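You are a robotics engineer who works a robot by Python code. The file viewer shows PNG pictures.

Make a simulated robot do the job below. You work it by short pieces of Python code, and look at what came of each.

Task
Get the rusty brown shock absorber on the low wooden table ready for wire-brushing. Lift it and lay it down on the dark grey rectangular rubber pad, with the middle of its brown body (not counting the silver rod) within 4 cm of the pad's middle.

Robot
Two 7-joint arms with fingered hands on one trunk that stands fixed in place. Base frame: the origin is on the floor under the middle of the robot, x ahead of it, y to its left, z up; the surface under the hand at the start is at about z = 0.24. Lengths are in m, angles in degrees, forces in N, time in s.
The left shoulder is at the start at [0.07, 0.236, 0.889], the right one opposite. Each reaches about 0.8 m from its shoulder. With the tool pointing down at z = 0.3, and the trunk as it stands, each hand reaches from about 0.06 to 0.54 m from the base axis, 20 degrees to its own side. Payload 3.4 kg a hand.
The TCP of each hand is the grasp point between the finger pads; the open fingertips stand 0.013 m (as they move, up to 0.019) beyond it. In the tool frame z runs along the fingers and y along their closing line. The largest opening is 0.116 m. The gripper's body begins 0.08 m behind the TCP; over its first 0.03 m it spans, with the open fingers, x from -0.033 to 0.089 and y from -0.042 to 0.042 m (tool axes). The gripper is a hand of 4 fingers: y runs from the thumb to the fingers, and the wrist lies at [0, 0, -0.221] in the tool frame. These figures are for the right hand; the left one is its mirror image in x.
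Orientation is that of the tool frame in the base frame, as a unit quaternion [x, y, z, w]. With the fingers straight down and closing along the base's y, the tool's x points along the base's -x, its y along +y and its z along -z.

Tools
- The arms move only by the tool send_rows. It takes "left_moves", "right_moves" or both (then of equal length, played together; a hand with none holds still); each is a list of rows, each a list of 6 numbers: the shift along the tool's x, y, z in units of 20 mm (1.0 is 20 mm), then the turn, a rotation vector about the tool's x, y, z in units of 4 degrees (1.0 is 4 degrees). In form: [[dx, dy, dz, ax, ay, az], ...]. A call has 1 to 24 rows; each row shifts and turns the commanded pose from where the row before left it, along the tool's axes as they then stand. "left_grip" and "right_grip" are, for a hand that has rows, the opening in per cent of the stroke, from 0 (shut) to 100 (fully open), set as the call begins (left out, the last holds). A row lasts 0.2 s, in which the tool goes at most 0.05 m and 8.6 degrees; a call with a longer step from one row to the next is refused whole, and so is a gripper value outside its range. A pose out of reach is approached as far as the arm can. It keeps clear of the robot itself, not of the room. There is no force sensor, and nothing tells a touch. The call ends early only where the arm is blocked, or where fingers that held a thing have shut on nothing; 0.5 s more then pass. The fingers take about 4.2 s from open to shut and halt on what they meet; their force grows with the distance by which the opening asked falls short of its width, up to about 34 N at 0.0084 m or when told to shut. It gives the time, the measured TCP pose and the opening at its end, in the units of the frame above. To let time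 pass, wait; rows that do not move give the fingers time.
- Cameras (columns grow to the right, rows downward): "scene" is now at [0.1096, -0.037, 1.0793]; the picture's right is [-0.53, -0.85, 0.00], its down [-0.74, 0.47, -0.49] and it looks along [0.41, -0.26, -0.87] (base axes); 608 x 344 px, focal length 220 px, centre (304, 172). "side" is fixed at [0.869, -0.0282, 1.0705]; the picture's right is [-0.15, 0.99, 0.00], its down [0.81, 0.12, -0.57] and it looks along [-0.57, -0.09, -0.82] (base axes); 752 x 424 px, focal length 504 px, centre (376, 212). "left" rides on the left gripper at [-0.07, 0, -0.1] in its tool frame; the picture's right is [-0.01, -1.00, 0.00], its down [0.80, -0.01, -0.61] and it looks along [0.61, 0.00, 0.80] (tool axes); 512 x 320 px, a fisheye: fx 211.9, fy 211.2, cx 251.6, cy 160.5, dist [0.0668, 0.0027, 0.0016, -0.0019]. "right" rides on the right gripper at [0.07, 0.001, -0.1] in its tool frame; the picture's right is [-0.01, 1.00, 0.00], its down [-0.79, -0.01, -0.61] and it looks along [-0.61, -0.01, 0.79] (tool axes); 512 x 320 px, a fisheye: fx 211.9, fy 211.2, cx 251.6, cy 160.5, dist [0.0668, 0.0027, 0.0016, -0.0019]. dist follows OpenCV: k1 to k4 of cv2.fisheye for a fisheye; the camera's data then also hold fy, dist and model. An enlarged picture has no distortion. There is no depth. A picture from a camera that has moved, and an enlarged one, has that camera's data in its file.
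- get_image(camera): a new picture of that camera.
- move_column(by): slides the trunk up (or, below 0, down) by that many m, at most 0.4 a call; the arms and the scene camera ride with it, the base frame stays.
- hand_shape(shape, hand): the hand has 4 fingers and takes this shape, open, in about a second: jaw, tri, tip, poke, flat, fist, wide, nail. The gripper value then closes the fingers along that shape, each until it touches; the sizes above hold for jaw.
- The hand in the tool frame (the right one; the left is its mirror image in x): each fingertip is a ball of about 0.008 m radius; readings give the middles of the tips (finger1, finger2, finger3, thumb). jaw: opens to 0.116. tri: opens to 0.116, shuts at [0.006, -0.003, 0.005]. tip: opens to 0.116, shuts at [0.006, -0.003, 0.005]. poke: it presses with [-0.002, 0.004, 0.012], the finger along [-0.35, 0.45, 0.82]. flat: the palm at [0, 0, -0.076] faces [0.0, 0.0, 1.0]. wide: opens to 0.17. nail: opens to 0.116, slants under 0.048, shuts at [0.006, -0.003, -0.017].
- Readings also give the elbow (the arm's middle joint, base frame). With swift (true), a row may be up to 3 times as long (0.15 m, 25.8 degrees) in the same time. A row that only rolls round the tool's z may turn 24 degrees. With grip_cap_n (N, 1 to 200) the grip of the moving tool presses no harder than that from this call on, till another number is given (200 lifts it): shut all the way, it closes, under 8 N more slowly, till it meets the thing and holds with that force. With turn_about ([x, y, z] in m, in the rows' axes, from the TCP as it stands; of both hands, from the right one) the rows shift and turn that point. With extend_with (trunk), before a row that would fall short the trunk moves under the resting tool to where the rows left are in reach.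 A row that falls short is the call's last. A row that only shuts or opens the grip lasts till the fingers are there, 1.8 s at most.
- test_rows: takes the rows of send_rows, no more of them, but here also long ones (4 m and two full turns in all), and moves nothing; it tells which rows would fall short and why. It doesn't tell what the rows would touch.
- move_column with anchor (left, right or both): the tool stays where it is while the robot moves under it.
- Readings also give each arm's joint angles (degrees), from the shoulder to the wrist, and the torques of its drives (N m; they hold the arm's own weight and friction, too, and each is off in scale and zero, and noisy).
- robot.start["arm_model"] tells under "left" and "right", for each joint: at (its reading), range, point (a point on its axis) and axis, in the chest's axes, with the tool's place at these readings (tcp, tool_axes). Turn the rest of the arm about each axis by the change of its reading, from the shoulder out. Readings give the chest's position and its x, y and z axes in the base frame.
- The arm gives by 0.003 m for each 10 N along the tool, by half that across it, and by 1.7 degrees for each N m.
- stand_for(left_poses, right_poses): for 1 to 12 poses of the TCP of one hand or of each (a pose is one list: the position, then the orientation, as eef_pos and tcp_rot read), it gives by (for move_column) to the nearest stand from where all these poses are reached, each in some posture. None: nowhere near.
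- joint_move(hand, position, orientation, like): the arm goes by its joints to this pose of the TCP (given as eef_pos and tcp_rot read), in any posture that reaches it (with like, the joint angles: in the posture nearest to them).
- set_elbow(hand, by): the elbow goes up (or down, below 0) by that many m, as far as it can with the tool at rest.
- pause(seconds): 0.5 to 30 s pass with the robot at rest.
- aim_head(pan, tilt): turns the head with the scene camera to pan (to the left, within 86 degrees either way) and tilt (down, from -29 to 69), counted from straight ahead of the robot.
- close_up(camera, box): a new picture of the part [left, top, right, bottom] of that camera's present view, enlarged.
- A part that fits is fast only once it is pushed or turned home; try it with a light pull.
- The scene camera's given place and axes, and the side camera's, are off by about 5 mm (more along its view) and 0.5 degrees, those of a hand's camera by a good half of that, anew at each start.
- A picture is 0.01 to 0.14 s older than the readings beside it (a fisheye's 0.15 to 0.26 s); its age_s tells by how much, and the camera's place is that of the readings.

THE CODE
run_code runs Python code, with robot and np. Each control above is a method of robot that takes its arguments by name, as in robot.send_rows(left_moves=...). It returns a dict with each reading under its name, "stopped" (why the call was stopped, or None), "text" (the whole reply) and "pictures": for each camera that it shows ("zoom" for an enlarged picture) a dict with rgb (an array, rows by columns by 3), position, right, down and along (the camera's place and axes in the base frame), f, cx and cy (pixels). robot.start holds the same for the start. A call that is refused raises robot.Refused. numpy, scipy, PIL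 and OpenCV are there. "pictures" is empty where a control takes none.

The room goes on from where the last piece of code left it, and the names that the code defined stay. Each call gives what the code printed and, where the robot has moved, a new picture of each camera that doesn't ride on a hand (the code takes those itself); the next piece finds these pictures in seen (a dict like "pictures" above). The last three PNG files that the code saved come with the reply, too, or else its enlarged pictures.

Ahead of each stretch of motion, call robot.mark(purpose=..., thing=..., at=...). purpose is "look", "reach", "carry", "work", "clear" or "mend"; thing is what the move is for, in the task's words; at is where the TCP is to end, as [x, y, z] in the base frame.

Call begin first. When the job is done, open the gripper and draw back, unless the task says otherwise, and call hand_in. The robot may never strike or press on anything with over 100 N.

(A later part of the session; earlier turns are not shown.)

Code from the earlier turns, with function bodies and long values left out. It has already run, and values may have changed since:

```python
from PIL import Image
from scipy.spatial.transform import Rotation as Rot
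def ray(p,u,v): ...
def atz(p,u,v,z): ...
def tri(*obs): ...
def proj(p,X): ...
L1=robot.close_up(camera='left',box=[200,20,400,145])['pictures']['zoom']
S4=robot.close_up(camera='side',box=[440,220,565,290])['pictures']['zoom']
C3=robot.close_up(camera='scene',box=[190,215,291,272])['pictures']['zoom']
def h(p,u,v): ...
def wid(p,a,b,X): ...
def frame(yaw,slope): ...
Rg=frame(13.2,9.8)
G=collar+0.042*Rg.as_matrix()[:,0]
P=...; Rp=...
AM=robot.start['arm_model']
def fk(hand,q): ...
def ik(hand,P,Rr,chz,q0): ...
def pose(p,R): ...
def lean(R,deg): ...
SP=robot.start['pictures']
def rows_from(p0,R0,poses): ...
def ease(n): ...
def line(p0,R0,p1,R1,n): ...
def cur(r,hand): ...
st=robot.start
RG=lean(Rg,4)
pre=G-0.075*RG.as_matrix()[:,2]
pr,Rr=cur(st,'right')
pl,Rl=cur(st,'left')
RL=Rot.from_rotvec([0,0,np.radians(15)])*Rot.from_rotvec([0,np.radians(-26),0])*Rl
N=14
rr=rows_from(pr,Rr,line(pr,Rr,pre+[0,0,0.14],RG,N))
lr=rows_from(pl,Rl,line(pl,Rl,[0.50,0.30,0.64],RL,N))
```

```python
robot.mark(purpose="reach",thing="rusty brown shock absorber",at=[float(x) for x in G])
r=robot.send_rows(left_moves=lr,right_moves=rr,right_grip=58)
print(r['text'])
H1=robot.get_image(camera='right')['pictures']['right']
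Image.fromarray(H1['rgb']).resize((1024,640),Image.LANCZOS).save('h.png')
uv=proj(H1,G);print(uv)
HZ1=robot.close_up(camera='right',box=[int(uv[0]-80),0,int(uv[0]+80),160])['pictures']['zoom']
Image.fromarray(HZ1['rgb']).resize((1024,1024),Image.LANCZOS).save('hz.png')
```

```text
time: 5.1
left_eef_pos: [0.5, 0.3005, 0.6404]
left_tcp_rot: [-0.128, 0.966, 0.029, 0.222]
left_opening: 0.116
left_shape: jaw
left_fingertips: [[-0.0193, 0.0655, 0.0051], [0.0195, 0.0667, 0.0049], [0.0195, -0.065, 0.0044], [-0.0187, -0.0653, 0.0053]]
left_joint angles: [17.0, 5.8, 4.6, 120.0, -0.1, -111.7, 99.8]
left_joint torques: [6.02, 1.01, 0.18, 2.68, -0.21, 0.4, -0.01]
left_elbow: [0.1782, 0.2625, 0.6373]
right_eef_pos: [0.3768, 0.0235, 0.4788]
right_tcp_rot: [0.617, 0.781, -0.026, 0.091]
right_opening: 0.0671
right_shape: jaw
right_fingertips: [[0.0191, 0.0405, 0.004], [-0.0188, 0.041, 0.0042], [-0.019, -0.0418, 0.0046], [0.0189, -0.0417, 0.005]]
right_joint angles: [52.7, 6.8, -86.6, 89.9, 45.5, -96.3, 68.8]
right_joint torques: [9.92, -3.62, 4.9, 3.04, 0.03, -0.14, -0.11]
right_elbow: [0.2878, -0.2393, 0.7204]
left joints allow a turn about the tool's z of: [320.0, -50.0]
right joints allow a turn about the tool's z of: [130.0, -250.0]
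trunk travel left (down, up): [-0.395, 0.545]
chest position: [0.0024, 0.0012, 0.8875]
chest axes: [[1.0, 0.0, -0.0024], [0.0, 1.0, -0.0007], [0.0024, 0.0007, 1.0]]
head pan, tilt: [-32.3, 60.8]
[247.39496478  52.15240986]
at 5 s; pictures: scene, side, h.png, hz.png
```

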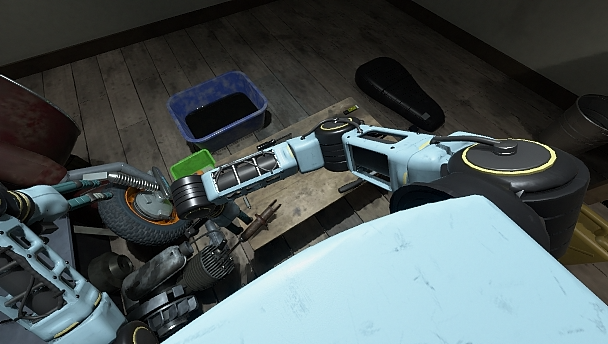

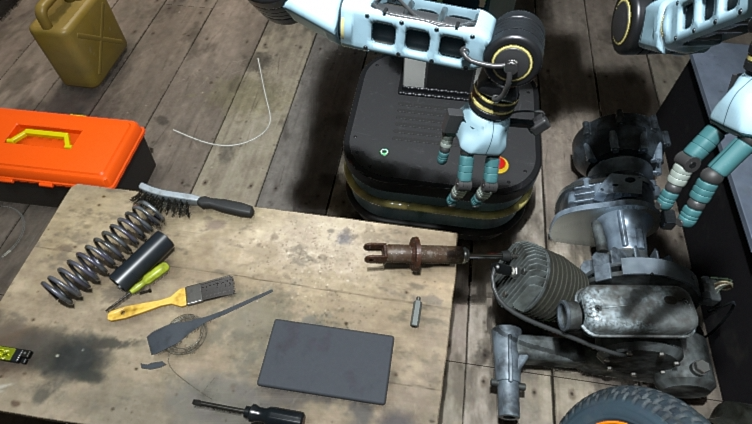

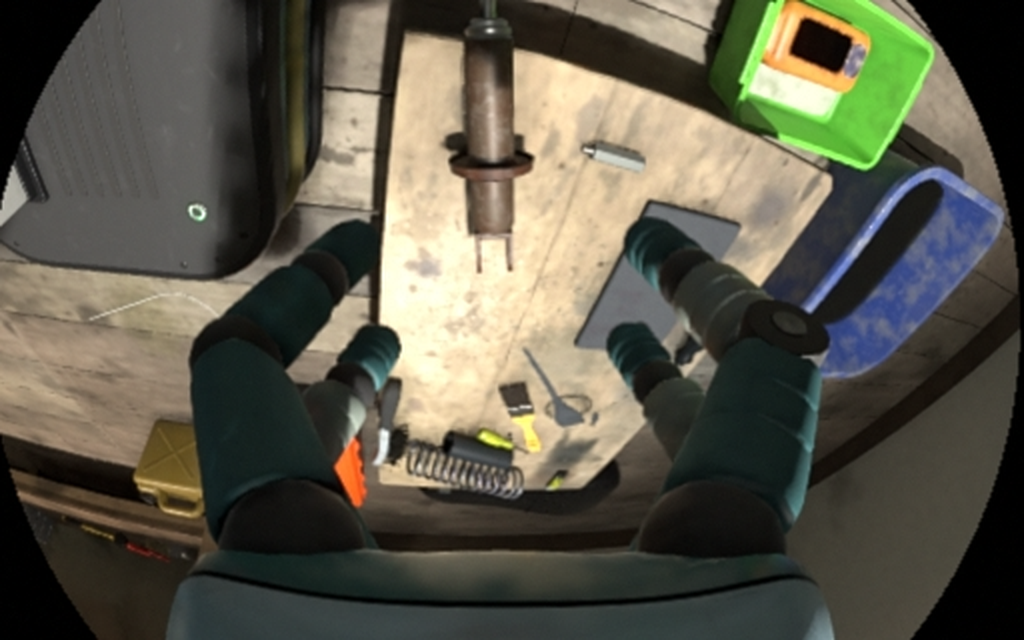

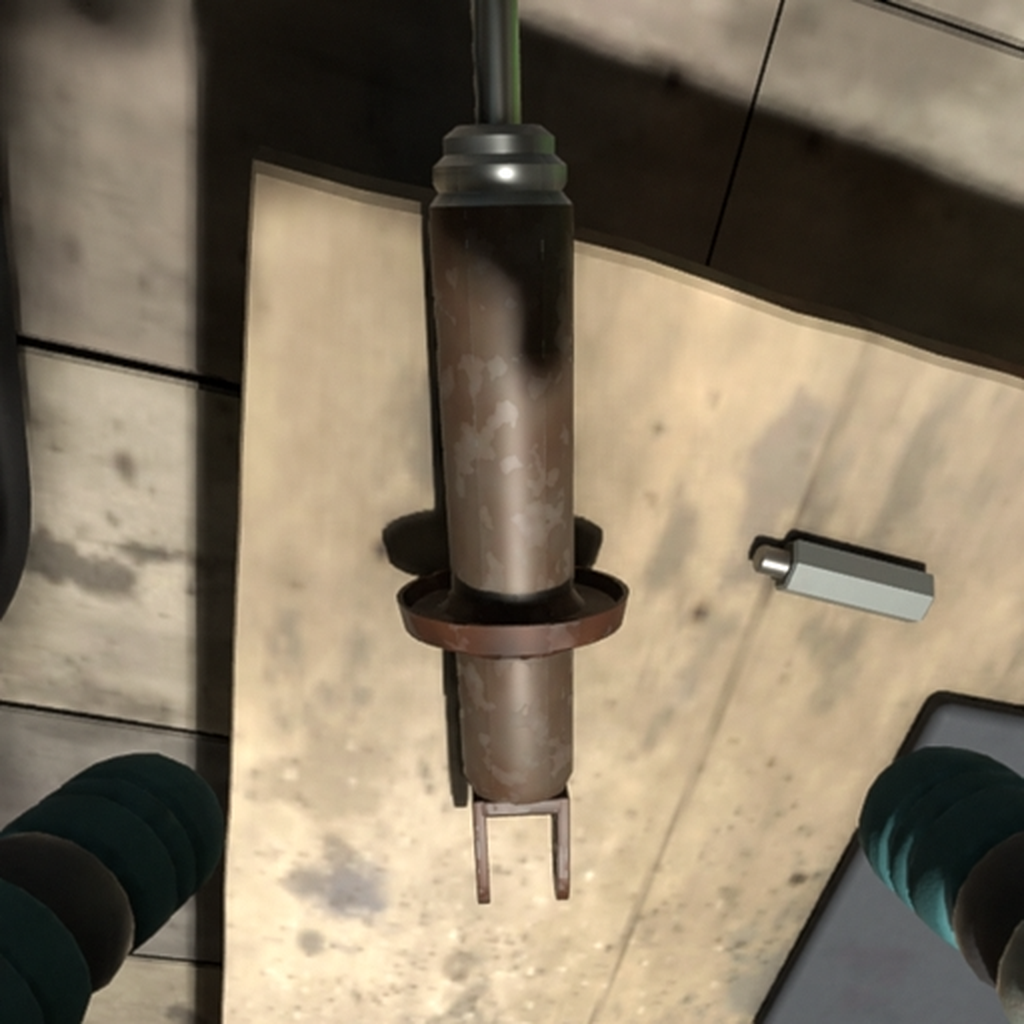

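```python
for ln in (4,8):
    r1,r2=lean(Rg,ln),lean(Rp,ln)
    ps={'G':[pose(G,r1)],'G+':[pose(G+[0,0,.07],r1)],'P':[pose(P,r2)],'P+':[pose(P+[0,0,.07],r2)],'all':[pose(G,r1),pose(G+[0,0,.07],r1),pose(P,r2)]}
    print(ln,'R',{k:robot.stand_for(right_poses=v)['text'] for k,v in ps.items()})
# test the rest of the path as if the trunk were lower by d
pc,Rc=cur(r,'right')
for d in (0.14,0.20,0.22):
  for ln in (4,7):
    o=np.array([0,0,d])
    path=[(G+o,RG),(G+o+[0,0,.075],RG),(P+o+[0,0,.065],lean(Rp,ln)),(P+o,lean(Rp,ln))]
    print(d,ln,robot.test_rows(right_moves=rows_from(pc,Rc,path))['text'])
```

```text
4 R {'G': 'by: -0.2', 'G+': 'by: -0.2', 'P': 'by: -0.3', 'P+': 'by: -0.3', 'all': 'by: -0.3'}
8 R {'G': 'by: -0.2', 'G+': 'by: -0.1', 'P': 'by: -0.3', 'P+': 'by: -0.3', 'all': 'by: -0.3'}
0.14 4 right hand would fall short: row 4 (row 4: the arm is stretched; short by 0.022 m and 0.0 degrees; the last pose is in reach with the trunk moved by -0.05 m; with extend_with the robot looks for a place from which the rows are in reach)
right fingertips at the last pose, as now bent (base frame): [[0.637, -0.085, 0.409], [0.647, -0.121, 0.415], [0.566, -0.141, 0.409], [0.557, -0.105, 0.402]]
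0.14 7 every row is in reach
right fingertips at the last pose, as now bent (base frame): [[0.637, -0.084, 0.411], [0.647, -0.121, 0.417], [0.566, -0.141, 0.407], [0.558, -0.105, 0.4]]
0.2 4 every row is in reach
right fingertips at the last pose, as now bent (base frame): [[0.637, -0.085, 0.469], [0.647, -0.121, 0.475], [0.566, -0.141, 0.469], [0.557, -0.105, 0.462]]
0.2 7 every row is in reach
right fingertips at the last pose, as now bent (base frame): [[0.637, -0.085, 0.471], [0.647, -0.121, 0.477], [0.566, -0.141, 0.467], [0.558, -0.105, 0.46]]
0.22 4 every row is in reach
right fingertips at the last pose, as now bent (base frame): [[0.638, -0.085, 0.489], [0.647, -0.121, 0.495], [0.566, -0.141, 0.489], [0.557, -0.105, 0.482]]
0.22 7 every row is in reach
right fingertips at the last pose, as now bent (base frame): [[0.638, -0.085, 0.491], [0.647, -0.121, 0.497], [0.566, -0.141, 0.487], [0.558, -0.105, 0.48]]
at 5 s; pictures: scene, side
```

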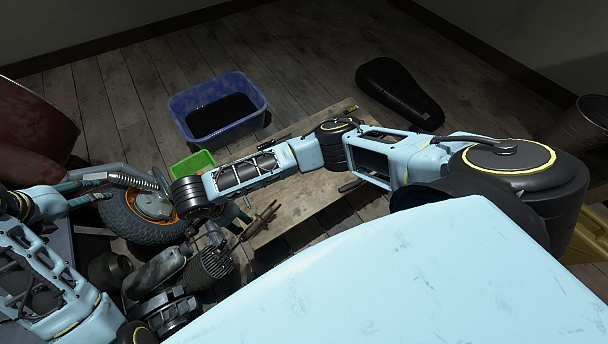

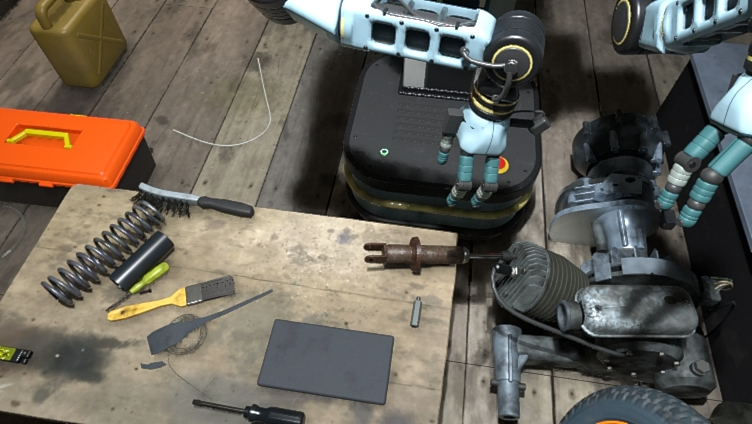

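```python
r=robot.move_column(by=-0.17)
print(r['text'])
H2=robot.get_image(camera='right')['pictures']['right']
Image.fromarray(H2['rgb']).resize((1024,640),Image.LANCZOS).save('h.png')
uv=proj(H2,G);print(uv)
HZ2=robot.close_up(camera='right',box=[130,10,390,270])['pictures']['zoom']
Image.fromarray(HZ2['rgb']).resize((1024,1024),Image.LANCZOS).save('hz.png')
print({a:b for a,b in HZ2.items() if a!='rgb'})
```

```text
time: 7.9
left_eef_pos: [0.4983, 0.2998, 0.4713]
left_tcp_rot: [-0.128, 0.966, 0.029, 0.222]
left_opening: 0.116
left_shape: jaw
left_fingertips: [[-0.0193, 0.0655, 0.0051], [0.0195, 0.0667, 0.0049], [0.0195, -0.065, 0.0044], [-0.0187, -0.0653, 0.0053]]
left_joint angles: [16.9, 6.4, 4.2, 119.9, 0.5, -111.7, 100.5]
left_joint torques: [6.06, 1.87, 0.62, 2.9, -0.11, 0.53, -0.09]
left_elbow: [0.1774, 0.2756, 0.4698]
right_eef_pos: [0.3775, 0.0237, 0.3092]
right_tcp_rot: [0.617, 0.781, -0.026, 0.091]
right_opening: 0.0671
right_shape: jaw
right_fingertips: [[0.0191, 0.0405, 0.004], [-0.0188, 0.041, 0.0042], [-0.019, -0.0418, 0.0046], [0.0189, -0.0417, 0.005]]
right_joint angles: [52.5, 6.7, -86.5, 89.5, 45.2, -96.2, 68.5]
right_joint torques: [9.53, -4.39, 4.96, 3.23, -0.02, -0.06, -0.09]
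right_elbow: [0.2895, -0.237, 0.5532]
trunk travel left (down, up): [-0.225, 0.715]
chest position: [0.0001, 0.0007, 0.7197]
chest axes: [[1.0, 0.0, -0.0024], [0.0, 1.0, -0.0007], [0.0024, 0.0007, 1.0]]
head pan, tilt: [-32.3, 60.8]
[258.66271907 124.02381525]
{'position': array([0.3513, 0.1061, 0.3946]), 'right': array([0.971, 0.228, 0.072]), 'down': array([ 0.1035, -0.6723,  0.733 ]), 'along': array([ 0.2155, -0.7043, -0.6763]), 'f': 316.2, 'cx': 234.7, 'cy': 306.0, 'age_s': 0.2}
at 8 s; pictures: scene, side, h.png, hz.png
```

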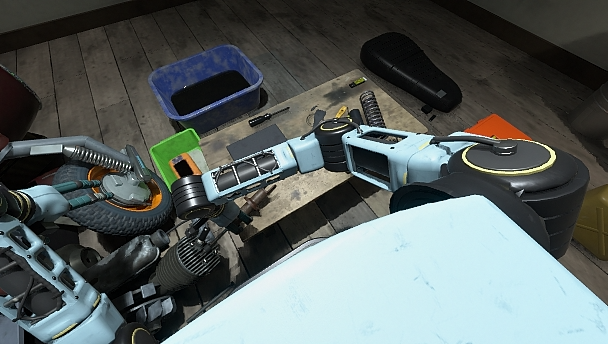

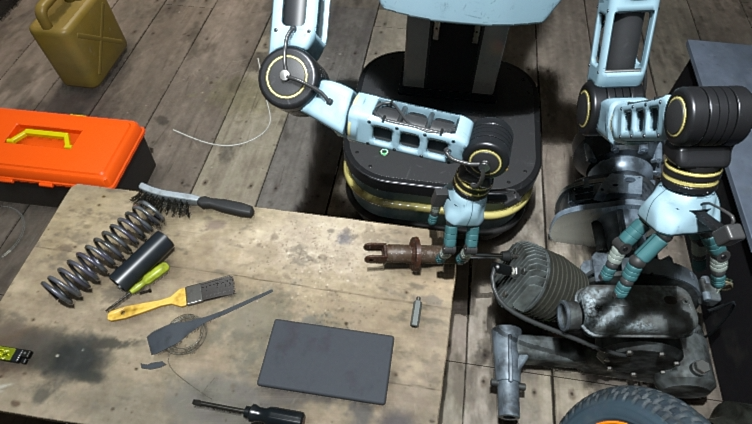

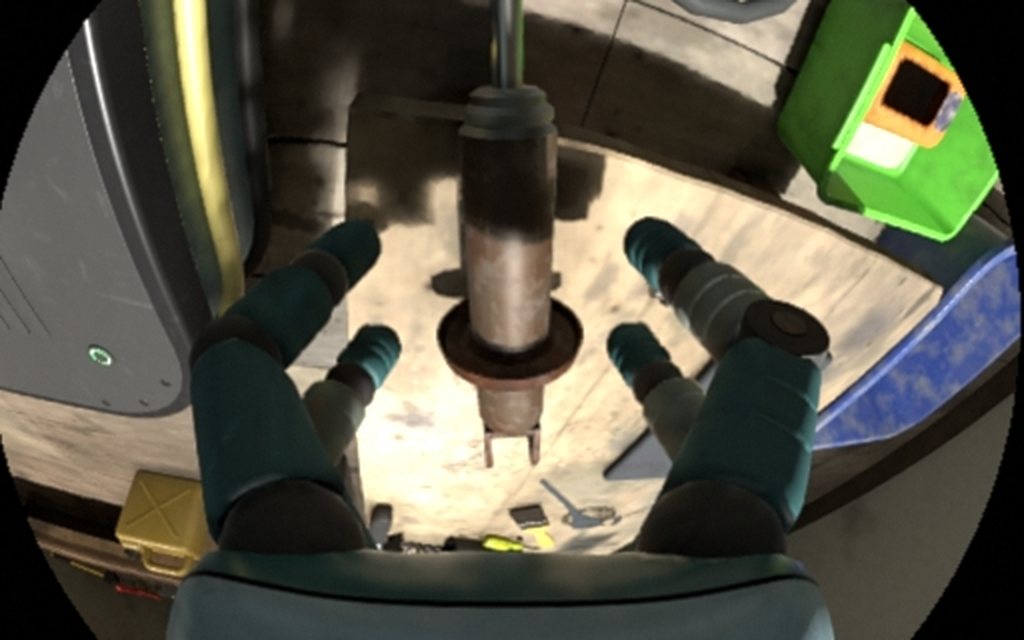

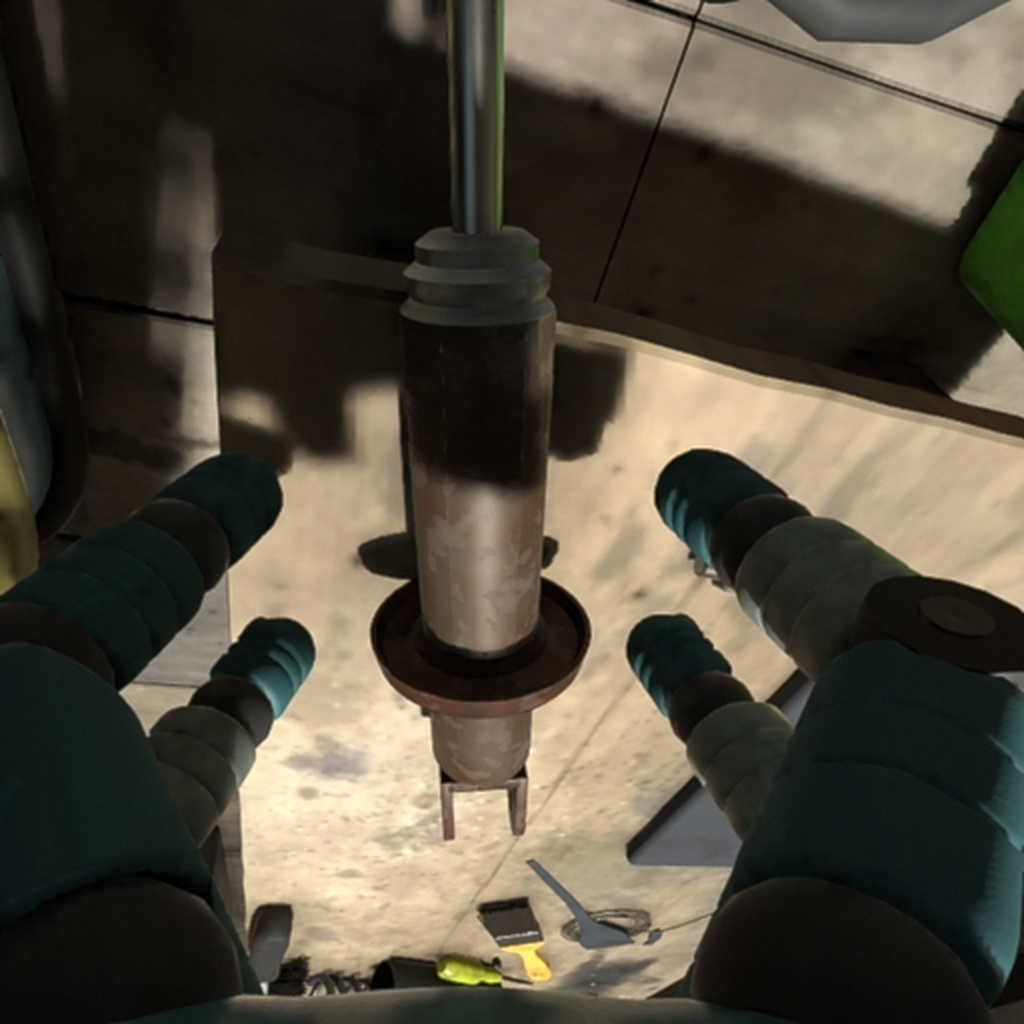

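```python
a=tri(h(HZ1,397,597),h(HZ2,371,636));b=tri(h(HZ1,630,594),h(HZ2,592,633));print('collar L,R',a,b,np.linalg.norm(a[0]-b[0]));cm=(a[0]+b[0])/2
a=tri(h(HZ1,429,207),h(HZ2,400,312));b=tri(h(HZ1,574,205),h(HZ2,556,310));print('body end L,R',a,b,np.linalg.norm(a[0]-b[0]));be=(a[0]+b[0])/2
a=tri(h(HZ1,484,903),h(HZ2,448,839));b=tri(h(HZ1,562,899),h(HZ2,519,835));print('clevis',a,b)
print('table corner',tri(h(HZ1,254,161),h(HZ2,219,234)))
d=be-cm;print(cm,be,np.linalg.norm(d),np.degrees(np.arctan2(-d[0],d[1])),np.degrees(np.arcsin(-d[2]/np.linalg.norm(d))))
pc,Rc=cur(r,'right')
for t in r['right_fingertips']: print(t,2*proj(HZ2,pc+Rc.apply(t)))
print('tool frame',Rc.inv().apply(cm-pc),Rc.inv().apply(be-pc),Rc.inv().apply(G-pc))
```

```text
collar L,R (array([ 0.3633, -0.0334,  0.2744]), [0.0004, 0.0004]) (array([ 0.4254, -0.0182,  0.2785]), [0.0001, 0.0001]) 0.06406449874930732
body end L,R (array([0.3589, 0.0523, 0.2593]), [0.0003, 0.0003]) (array([0.3908, 0.0599, 0.2609]), [0.0002, 0.0002]) 0.0328318442978764
clevis (array([ 0.4033, -0.1201,  0.296 ]), [0.0001, 0.0001]) (array([ 0.4285, -0.1133,  0.2968]), [0.0007, 0.0007])
table corner (array([0.3151, 0.0443, 0.2149]), [0.0002, 0.0002])
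[ 0.39435 -0.0258   0.27645] [0.37485 0.0561  0.2601 ] 0.08576236062516002 13.392497753751073 10.990315589477675
[0.0191, 0.0405, 0.004] [698.36070262 486.55751177]
[-0.0188, 0.041, 0.0042] [663.36389387 647.65341606]
[-0.019, -0.0418, 0.0046] [279.44480988 649.48905695]
[0.0189, -0.0417, 0.005] [240.44984521 488.63442635]
tool frame [-0.04551867  0.00224688  0.04159011] [0.04023004 0.00158937 0.04297221] [-0.00566371  0.00482199  0.04651534]
at 8 s; pictures: none, as the robot has not moved
```

```python
G2=pc+Rc.apply([-0.006,0.002,0.0445]);print(G2)
robot.mark(purpose="reach",thing="rusty brown shock absorber",at=[float(x) for x in G2])
r=robot.send_rows(right_moves=rows_from(pc,Rc,line(pc,Rc,G2,Rc,5)))
print(r['stopped'],r['right_eef_pos'],r['right_fingertips'],r['right_joint torques'])
if r['stopped'] is None:
    r=robot.send_rows(right_moves=[[0]*6],right_grip=0)
    print(r['text'])
HZ3=robot.close_up(camera='right',box=[130,10,390,270])['pictures']['zoom']
Image.fromarray(HZ3['rgb']).resize((1024,1024),Image.LANCZOS).save('hz.png')
Image.fromarray(robot.close_up(camera='side',box=[350,195,550,308])['pictures']['zoom']['rgb']).save('s.png')
```

```text
[0.38566776 0.01161055 0.26668667]
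None [0.3862, 0.0127, 0.2666] [[0.0191, 0.0405, 0.004], [-0.0188, 0.041, 0.0042], [-0.019, -0.0418, 0.0046], [0.0189, -0.0417, 0.005]] [9.26, -3.38, 4.91, 3.64, -0.08, -0.04, -0.11]
time: 11.9
left_eef_pos: [0.4988, 0.2998, 0.4711]
left_tcp_rot: [-0.128, 0.966, 0.029, 0.222]
left_opening: 0.116
left_shape: jaw
left_fingertips: [[-0.0193, 0.0655, 0.0051], [0.0195, 0.0667, 0.0049], [0.0195, -0.065, 0.0044], [-0.0187, -0.0653, 0.0053]]
left_joint angles: [17.0, 6.4, 4.2, 119.9, 0.5, -111.6, 100.5]
left_joint torques: [5.59, 1.68, 0.47, 3.06, -0.12, 0.47, -0.04]
left_elbow: [0.1792, 0.2671, 0.4656]
right_eef_pos: [0.3856, 0.0119, 0.2638]
right_tcp_rot: [0.617, 0.781, -0.027, 0.091]
right_opening: 0.0276
right_shape: jaw
right_fingertips: [[0.0193, 0.0217, 0.0037], [-0.019, 0.0221, 0.0039], [-0.0189, -0.0186, 0.0045], [0.0191, -0.019, 0.0033]]
right_joint angles: [49.7, 7.3, -88.5, 83.7, 42.5, -89.8, 65.7]
right_joint torques: [12.22, -4.7, 6.11, 4.18, -0.37, 0.09, -0.07]
right_elbow: [0.281, -0.2421, 0.5422]
right joints allow a turn about the tool's z of: [130.0, -250.0]
trunk travel left (down, up): [-0.225, 0.715]
chest position: [0.0004, 0.0007, 0.7196]
chest axes: [[1.0, 0.0, -0.0028], [0.0, 1.0, -0.0007], [0.0028, 0.0007, 1.0]]
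head pan, tilt: [-32.3, 60.8]
at 12 s; pictures: scene, side, hz.png, s.png
```

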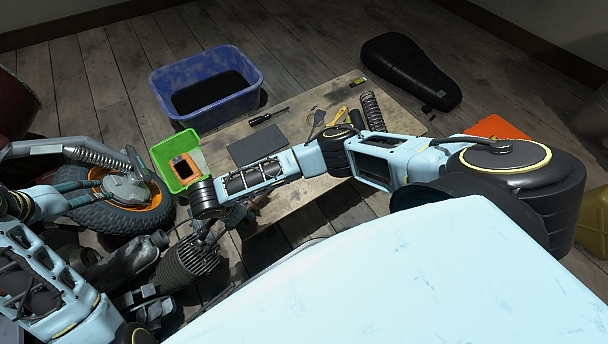

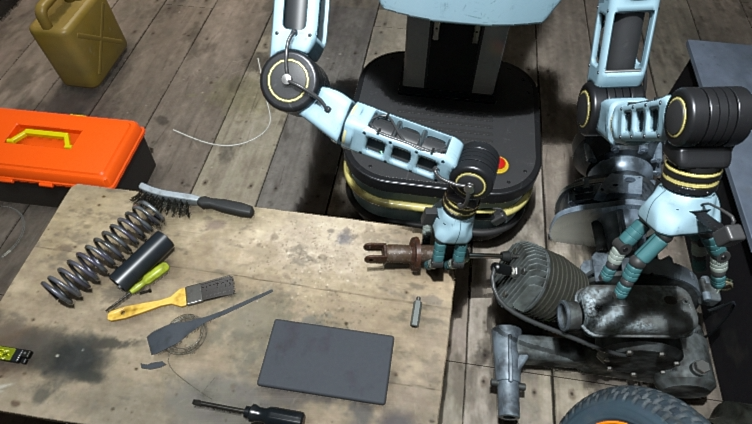

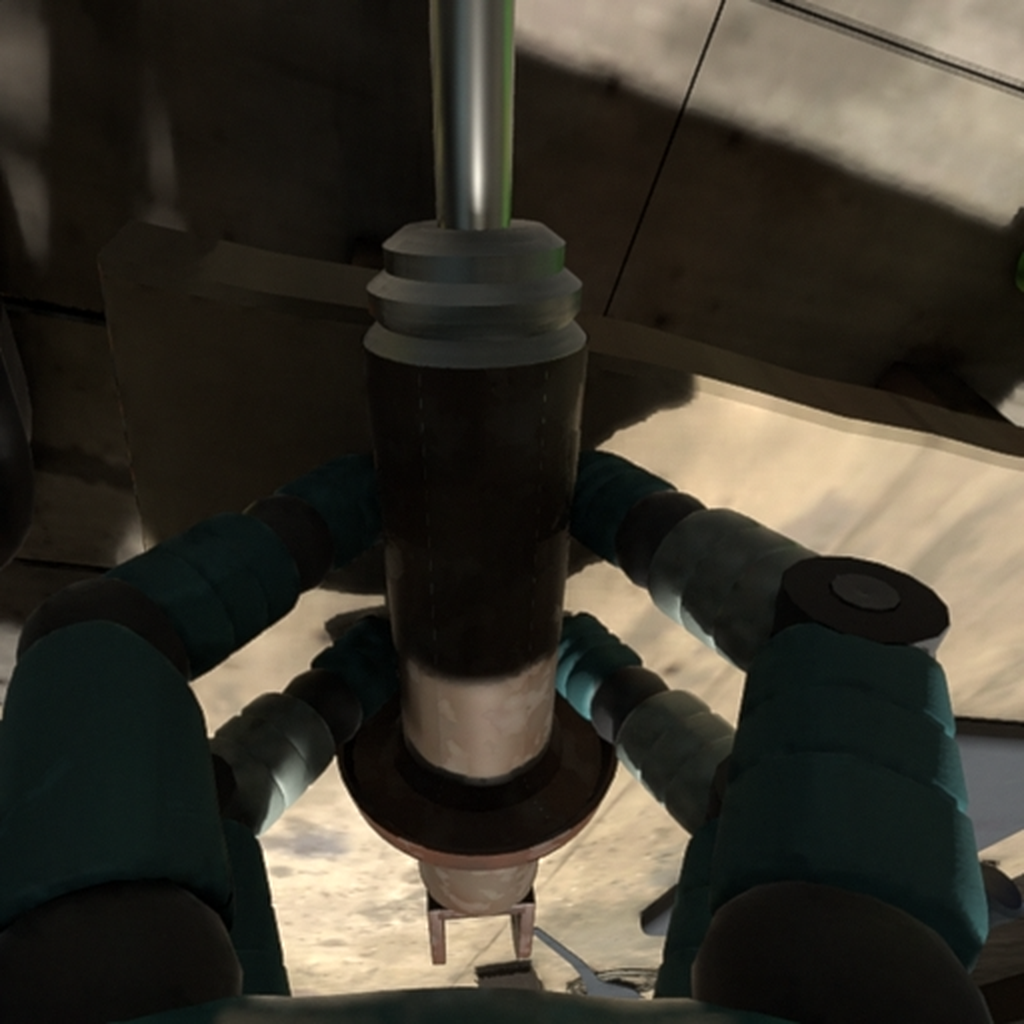

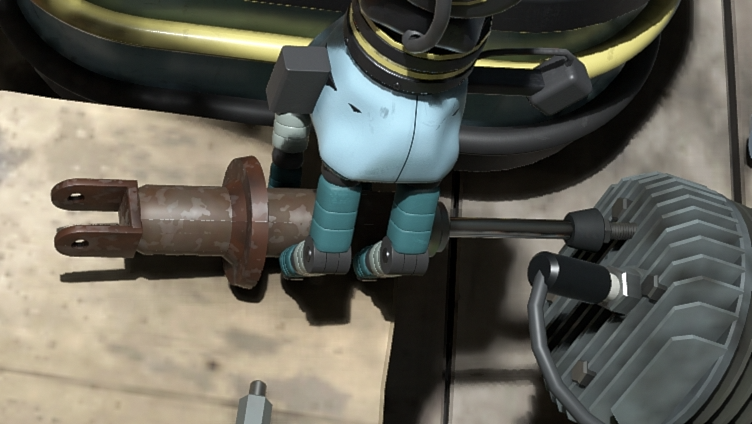

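```python
print('cable',tri(h(S4,628,685),h(C3,392,235),h(L1,150,470)))
RP=lean(frame(2,8.6),5)
padc=np.array([0.605,-0.149,0.247])
ax=RP.as_matrix()[:,0]
PL=padc+[0,0,0.032]+(0.043-0.008)*ax+[0,0,-0.003];print(PL)
robot.mark(purpose="carry",thing="rusty brown shock absorber",at=[float(x) for x in PL])
U=G2+[-0.002,-0.006,0.085]
r=robot.send_rows(right_moves=rows_from(G2,Rc,line(G2,Rc,U,Rc,8)))
print(r['stopped'],r['right_eef_pos'],r['right_tcp_rot'],r['right_opening'],r['right_fingertips'],r['right_joint torques'],r['right_joint angles'])
HZ4=robot.close_up(camera='right',box=[130,10,390,270])['pictures']['zoom']
Image.fromarray(HZ4['rgb']).resize((1024,1024),Image.LANCZOS).save('hz.png')
S5=robot.close_up(camera='side',box=[350,165,560,283])['pictures']['zoom']
Image.fromarray(S5['rgb']).save('s.png')
```

```text
cable (array([0.4235, 0.1138, 0.2745]), [0.0036, 0.0041, 0.0069])
[ 0.60379225 -0.11441461  0.27076626]
None [0.3836, 0.0048, 0.3518] [0.618, 0.781, -0.025, 0.089] 0.0275 [[0.0193, 0.0217, 0.0037], [-0.019, 0.0221, 0.0039], [-0.0189, -0.0186, 0.0045], [0.0191, -0.019, 0.0033]] [13.28, -4.25, 7.36, 4.13, -0.2, -0.4, -0.06] [55.5, 11.1, -82.9, 97.5, 48.9, -101.5, 68.7]
at 14 s; pictures: scene, side, hz.png, s.png
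```

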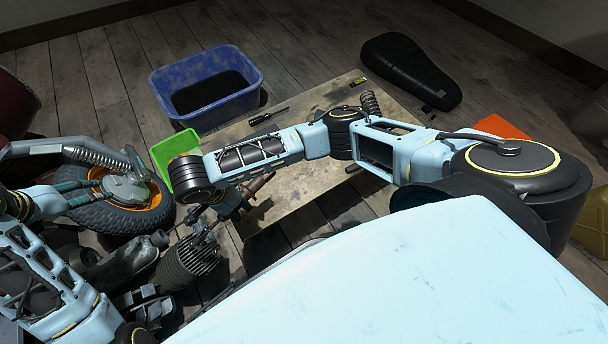

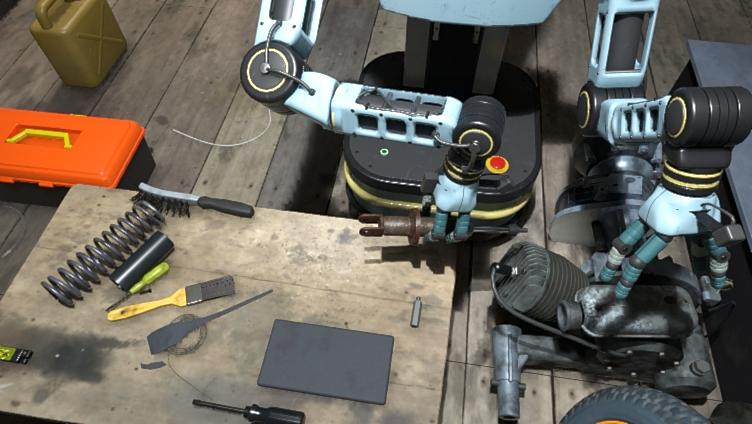

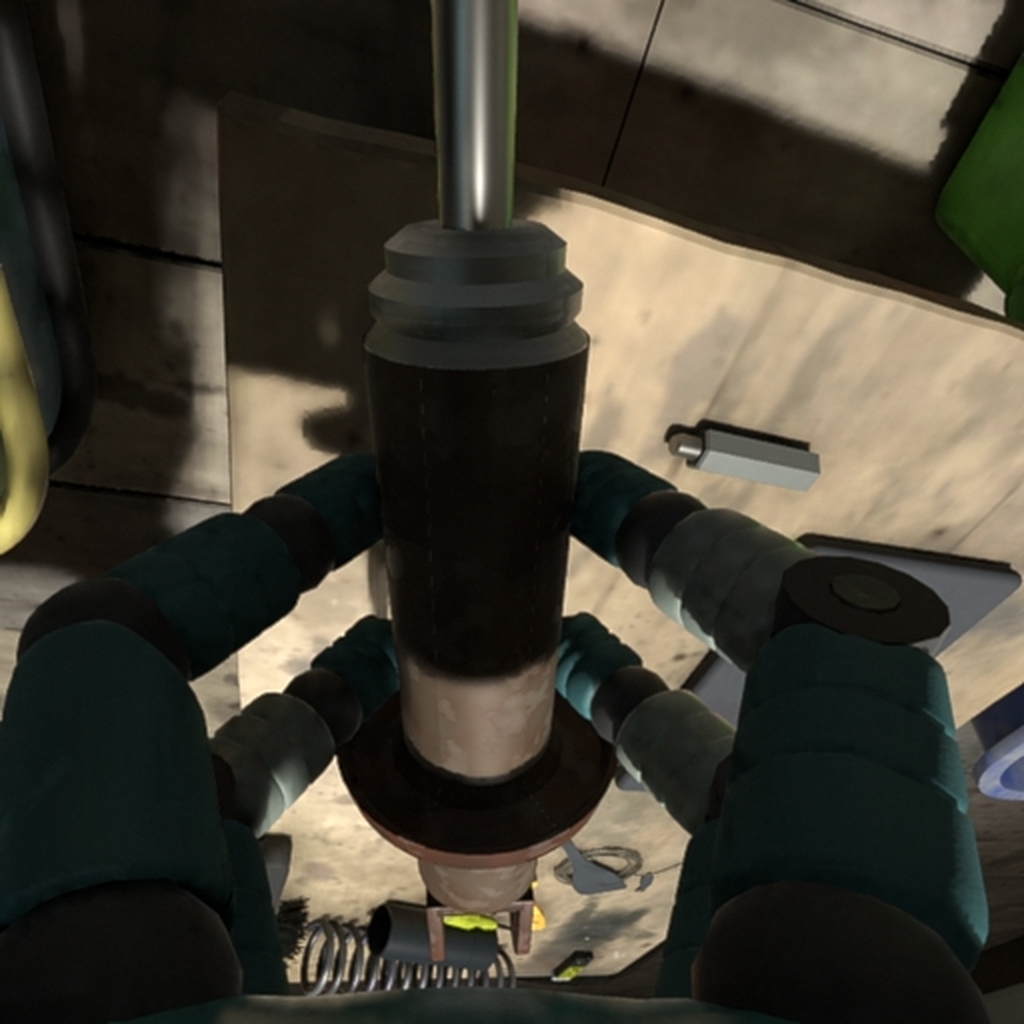

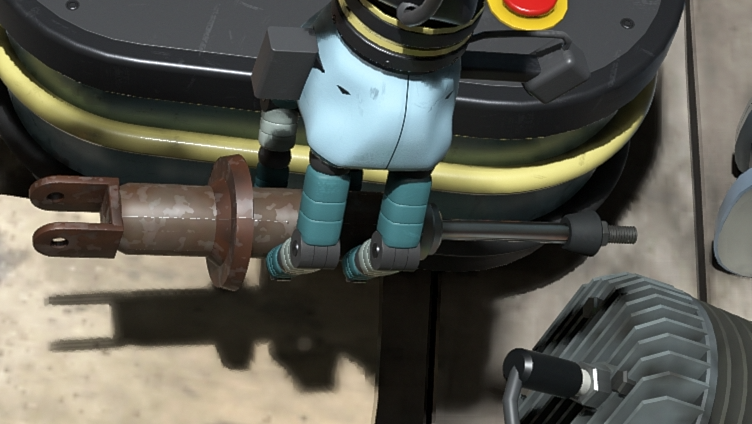

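```python
RP=lean(frame(2,8.0),5);ax=RP.as_matrix()[:,0]
PL=np.array([0.6038,-0.1144,0.2712])
E=PL+[0,0,0.010]
c1=U+[0.09,-0.07,0.02];c2=E+[-0.01,0.005,0.085]
rv=(Rc.inv()*RP).as_rotvec();path=[]
for s in ease(18):
    p=(1-s)**3*U+3*s*(1-s)**2*c1+3*s*s*(1-s)*c2+s**3*E
    path.append((p,Rc*Rot.from_rotvec(rv*min(1,s/0.85))))
t=robot.test_rows(right_moves=rows_from(U,Rc,path+[(PL-[0,0,0.004],RP)]))['text'];print(t)
if t.startswith('every row'):
    r=robot.send_rows(right_moves=rows_from(U,Rc,path))
    print(r['stopped'],r['right_eef_pos'],r['right_tcp_rot'],r['right_opening'],r['right_joint torques'],r['right_joint angles'])
    HZ5=robot.close_up(camera='right',box=[110,0,410,300])['pictures']['zoom']
    Image.fromarray(HZ5['rgb']).resize((1024,1024),Image.LANCZOS).save('hz.png')
    S6=robot.close_up(camera='side',box=[230,290,470,424])['pictures']['zoom']
    Image.fromarray(S6['rgb']).save('s.png')
```

```text
right hand would fall short: row 19 (row 19: the arm is stretched; short by 0.011 m and 0.0 degrees; the last pose is in reach with the trunk moved by -0.05 m; with extend_with the robot looks for a place from which the rows are in reach)
right fingertips at the last pose, as now bent (base frame): [[0.626, -0.094, 0.262], [0.627, -0.132, 0.267], [0.586, -0.134, 0.264], [0.585, -0.096, 0.258]]
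at 14 s; pictures: scene, side
```

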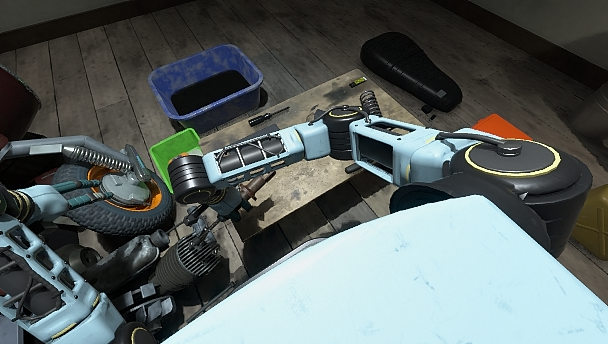

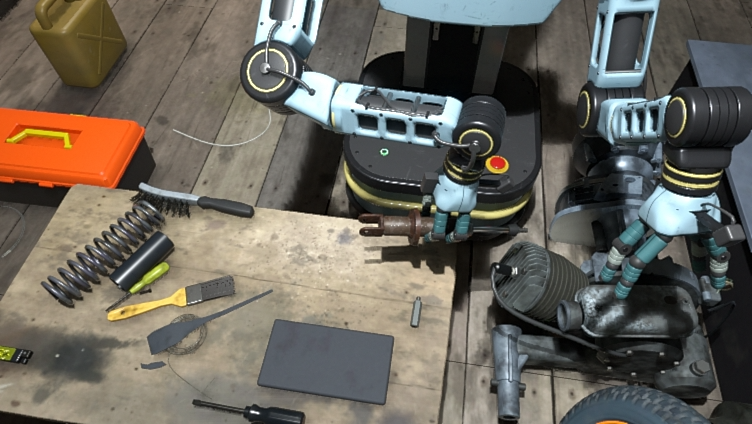

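```python
E=PL+[0,0,0.065]
c1=U+[0.07,-0.055,0.012];c2=E+[-0.06,0.02,0.025]
path=[]
for s in ease(13):
    p=(1-s)**3*U+3*s*(1-s)**2*c1+3*s*s*(1-s)*c2+s**3*E
    path.append((p,Rc*Rot.from_rotvec(rv*s)))
t=robot.test_rows(right_moves=rows_from(U,Rc,path+[(E-[0,0,0.018],RP)]))['text'];print(t)
if t.startswith('every row'):
    r=robot.send_rows(right_moves=rows_from(U,Rc,path))
    print(r['stopped'],r['right_eef_pos'],r['right_tcp_rot'],r['right_opening'],r['right_joint torques'],r['right_joint angles'])
    if r['stopped'] is None and r['right_opening']>0.02 and np.linalg.norm(np.array(r['right_eef_pos'])-E)<0.006:
        r=robot.move_column(by=-0.053)
        print(r['text'])
    HZ5=robot.close_up(camera='right',box=[130,10,390,270])['pictures']['zoom']
    Image.fromarray(HZ5['rgb']).resize((1024,1024),Image.LANCZOS).save('hz.png')
    S6=robot.close_up(camera='side',box=[230,290,470,424])['pictures']['zoom']
    Image.fromarray(S6['rgb']).save('s.png')
```

```text
every row is in reach
right fingertips at the last pose, as now bent (base frame): [[0.626, -0.094, 0.313], [0.627, -0.132, 0.318], [0.586, -0.134, 0.314], [0.585, -0.096, 0.309]]
None [0.6047, -0.1144, 0.3341] [0.689, 0.72, -0.02, 0.079] 0.0275 [18.59, -1.78, 4.67, 3.66, -0.35, -0.13, -0.06] [66.0, 5.3, -73.4, 41.7, 54.2, -81.5, 33.8]
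time: 18.9
left_eef_pos: [0.4981, 0.2998, 0.4184]
left_tcp_rot: [-0.128, 0.966, 0.03, 0.222]
left_opening: 0.116
left_shape: jaw
left_fingertips: [[-0.0193, 0.0655, 0.0051], [0.0195, 0.0667, 0.0049], [0.0195, -0.065, 0.0044], [-0.0187, -0.0653, 0.0053]]
left_joint angles: [17.0, 6.4, 4.3, 120.2, 0.4, -111.9, 100.5]
left_joint torques: [5.54, 1.19, 0.51, 2.76, -0.19, 0.51, -0.04]
left_elbow: [0.1769, 0.2686, 0.4121]
right_eef_pos: [0.605, -0.1135, 0.2837]
right_tcp_rot: [0.689, 0.72, -0.019, 0.079]
right_opening: 0.0275
right_shape: jaw
right_fingertips: [[0.0193, 0.0217, 0.0037], [-0.019, 0.0221, 0.0039], [-0.0189, -0.0186, 0.0045], [0.0191, -0.019, 0.0033]]
right_joint angles: [65.9, 5.3, -73.0, 42.0, 53.8, -81.8, 33.8]
right_joint torques: [18.83, -2.26, 4.83, 2.73, -0.42, 0.05, -0.18]
right_elbow: [0.3229, -0.2335, 0.5619]
trunk travel left (down, up): [-0.172, 0.768]
chest position: [0.0026, -0.0002, 0.6661]
chest axes: [[1.0, 0.0, -0.0039], [0.0, 1.0, -0.0002], [0.0039, 0.0002, 1.0]]
head pan, tilt: [-32.3, 60.8]
at 19 s; pictures: scene, side, hz.png, s.png
```

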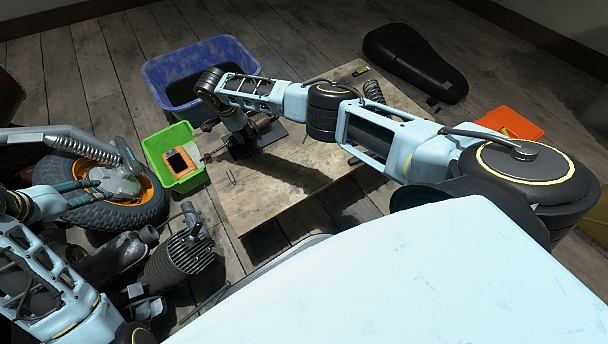

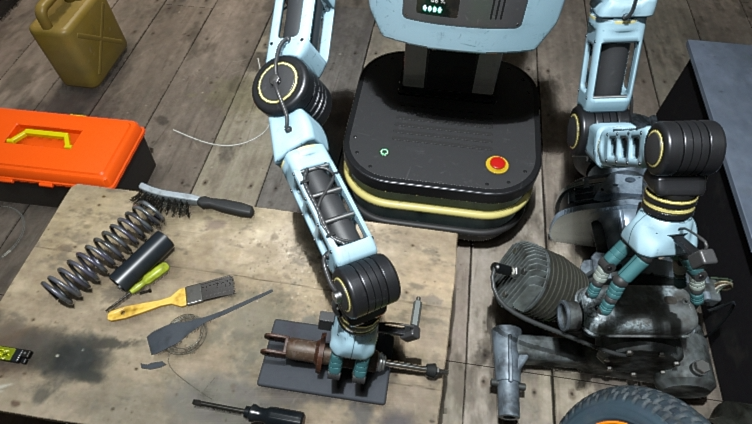

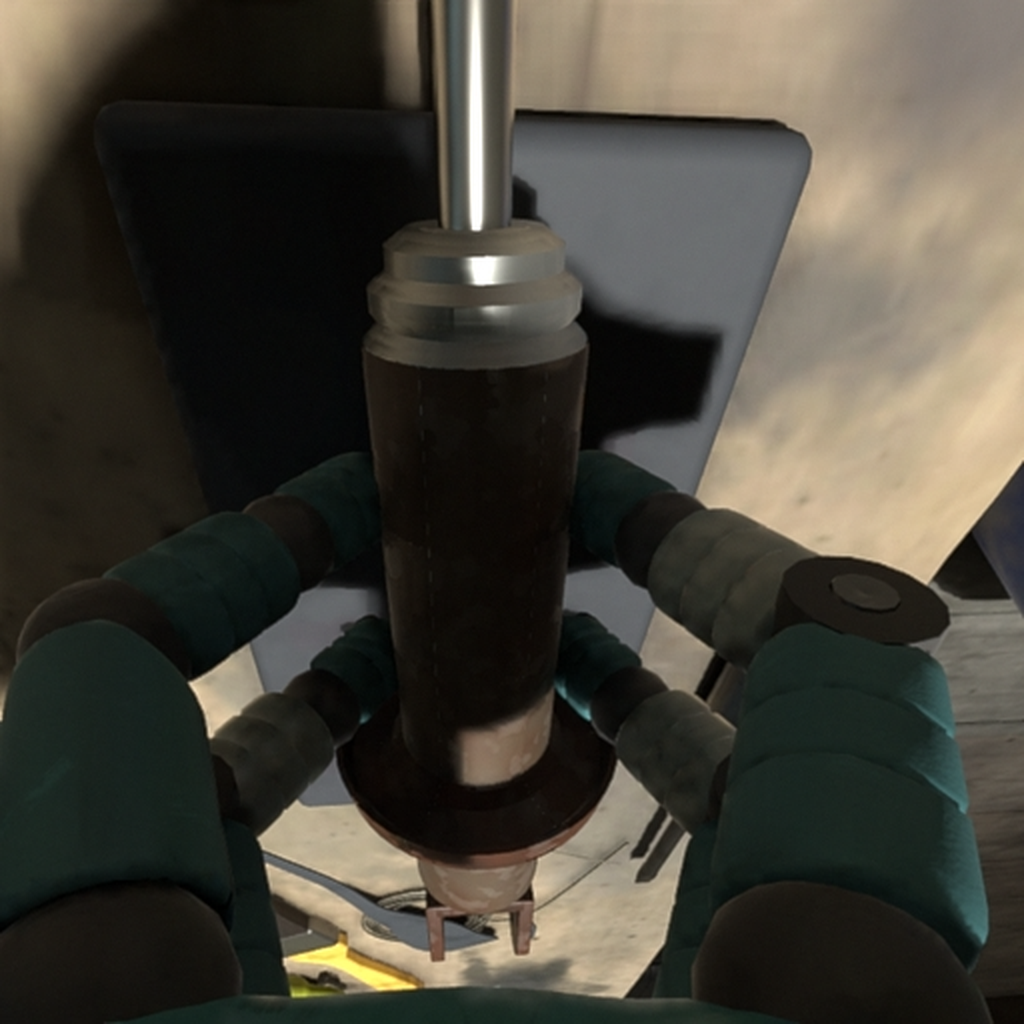

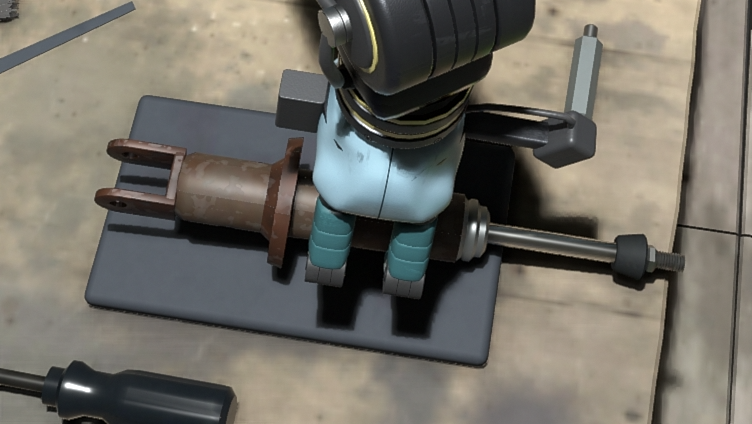

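```python
for z in (0.243,0.247,0.251):
    a,b=atz(HZ5,88/2,103/2,z),atz(HZ5,823/2,126/2,z);print(z,a.round(4),b.round(4),np.linalg.norm(a-b))
pc,Rc2=cur(r,'right')
D=pc+[0,-0.003,-0.0135]
r=robot.send_rows(right_moves=rows_from(pc,Rc2,line(pc,Rc2,D,Rc2,4)))
print(D,r['stopped'],r['right_eef_pos'],r['right_tcp_rot'],r['right_opening'],r['right_joint torques'],r['right_joint angles'])
HZ6=robot.close_up(camera='right',box=[130,10,390,270])['pictures']['zoom']
Image.fromarray(HZ6['rgb']).resize((1024,1024),Image.LANCZOS).save('hz.png')
S6=robot.close_up(camera='side',box=[250,300,455,416])['pictures']['zoom']
Image.fromarray(S6['rgb']).resize((1504,848),Image.LANCZOS).save('s.png')
C6=robot.close_up(camera='scene',box=[190,105,300,170])['pictures']['zoom']
Image.fromarray(C6['rgb']).resize((1216,688),Image.LANCZOS).save('c.png')
```

```text
0.243 [ 0.5432 -0.0477  0.243 ] [ 0.6628 -0.0467  0.243 ] 0.11965084258610502
0.247 [ 0.5447 -0.0472  0.247 ] [ 0.6606 -0.0462  0.247 ] 0.11594361276159368
0.251 [ 0.5462 -0.0467  0.251 ] [ 0.6584 -0.0457  0.251 ] 0.11223638293708234
[ 0.605  -0.1165  0.2702] None [0.6048, -0.1164, 0.2686] [0.689, 0.721, -0.016, 0.078] 0.0122 [18.89, -1.92, 4.56, 3.67, -0.19, 0.07, -0.11] [64.7, 4.7, -73.0, 39.8, 53.2, -79.5, 32.9]
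at 20 s; pictures: scene, side, hz.png, s.png, c.png
```

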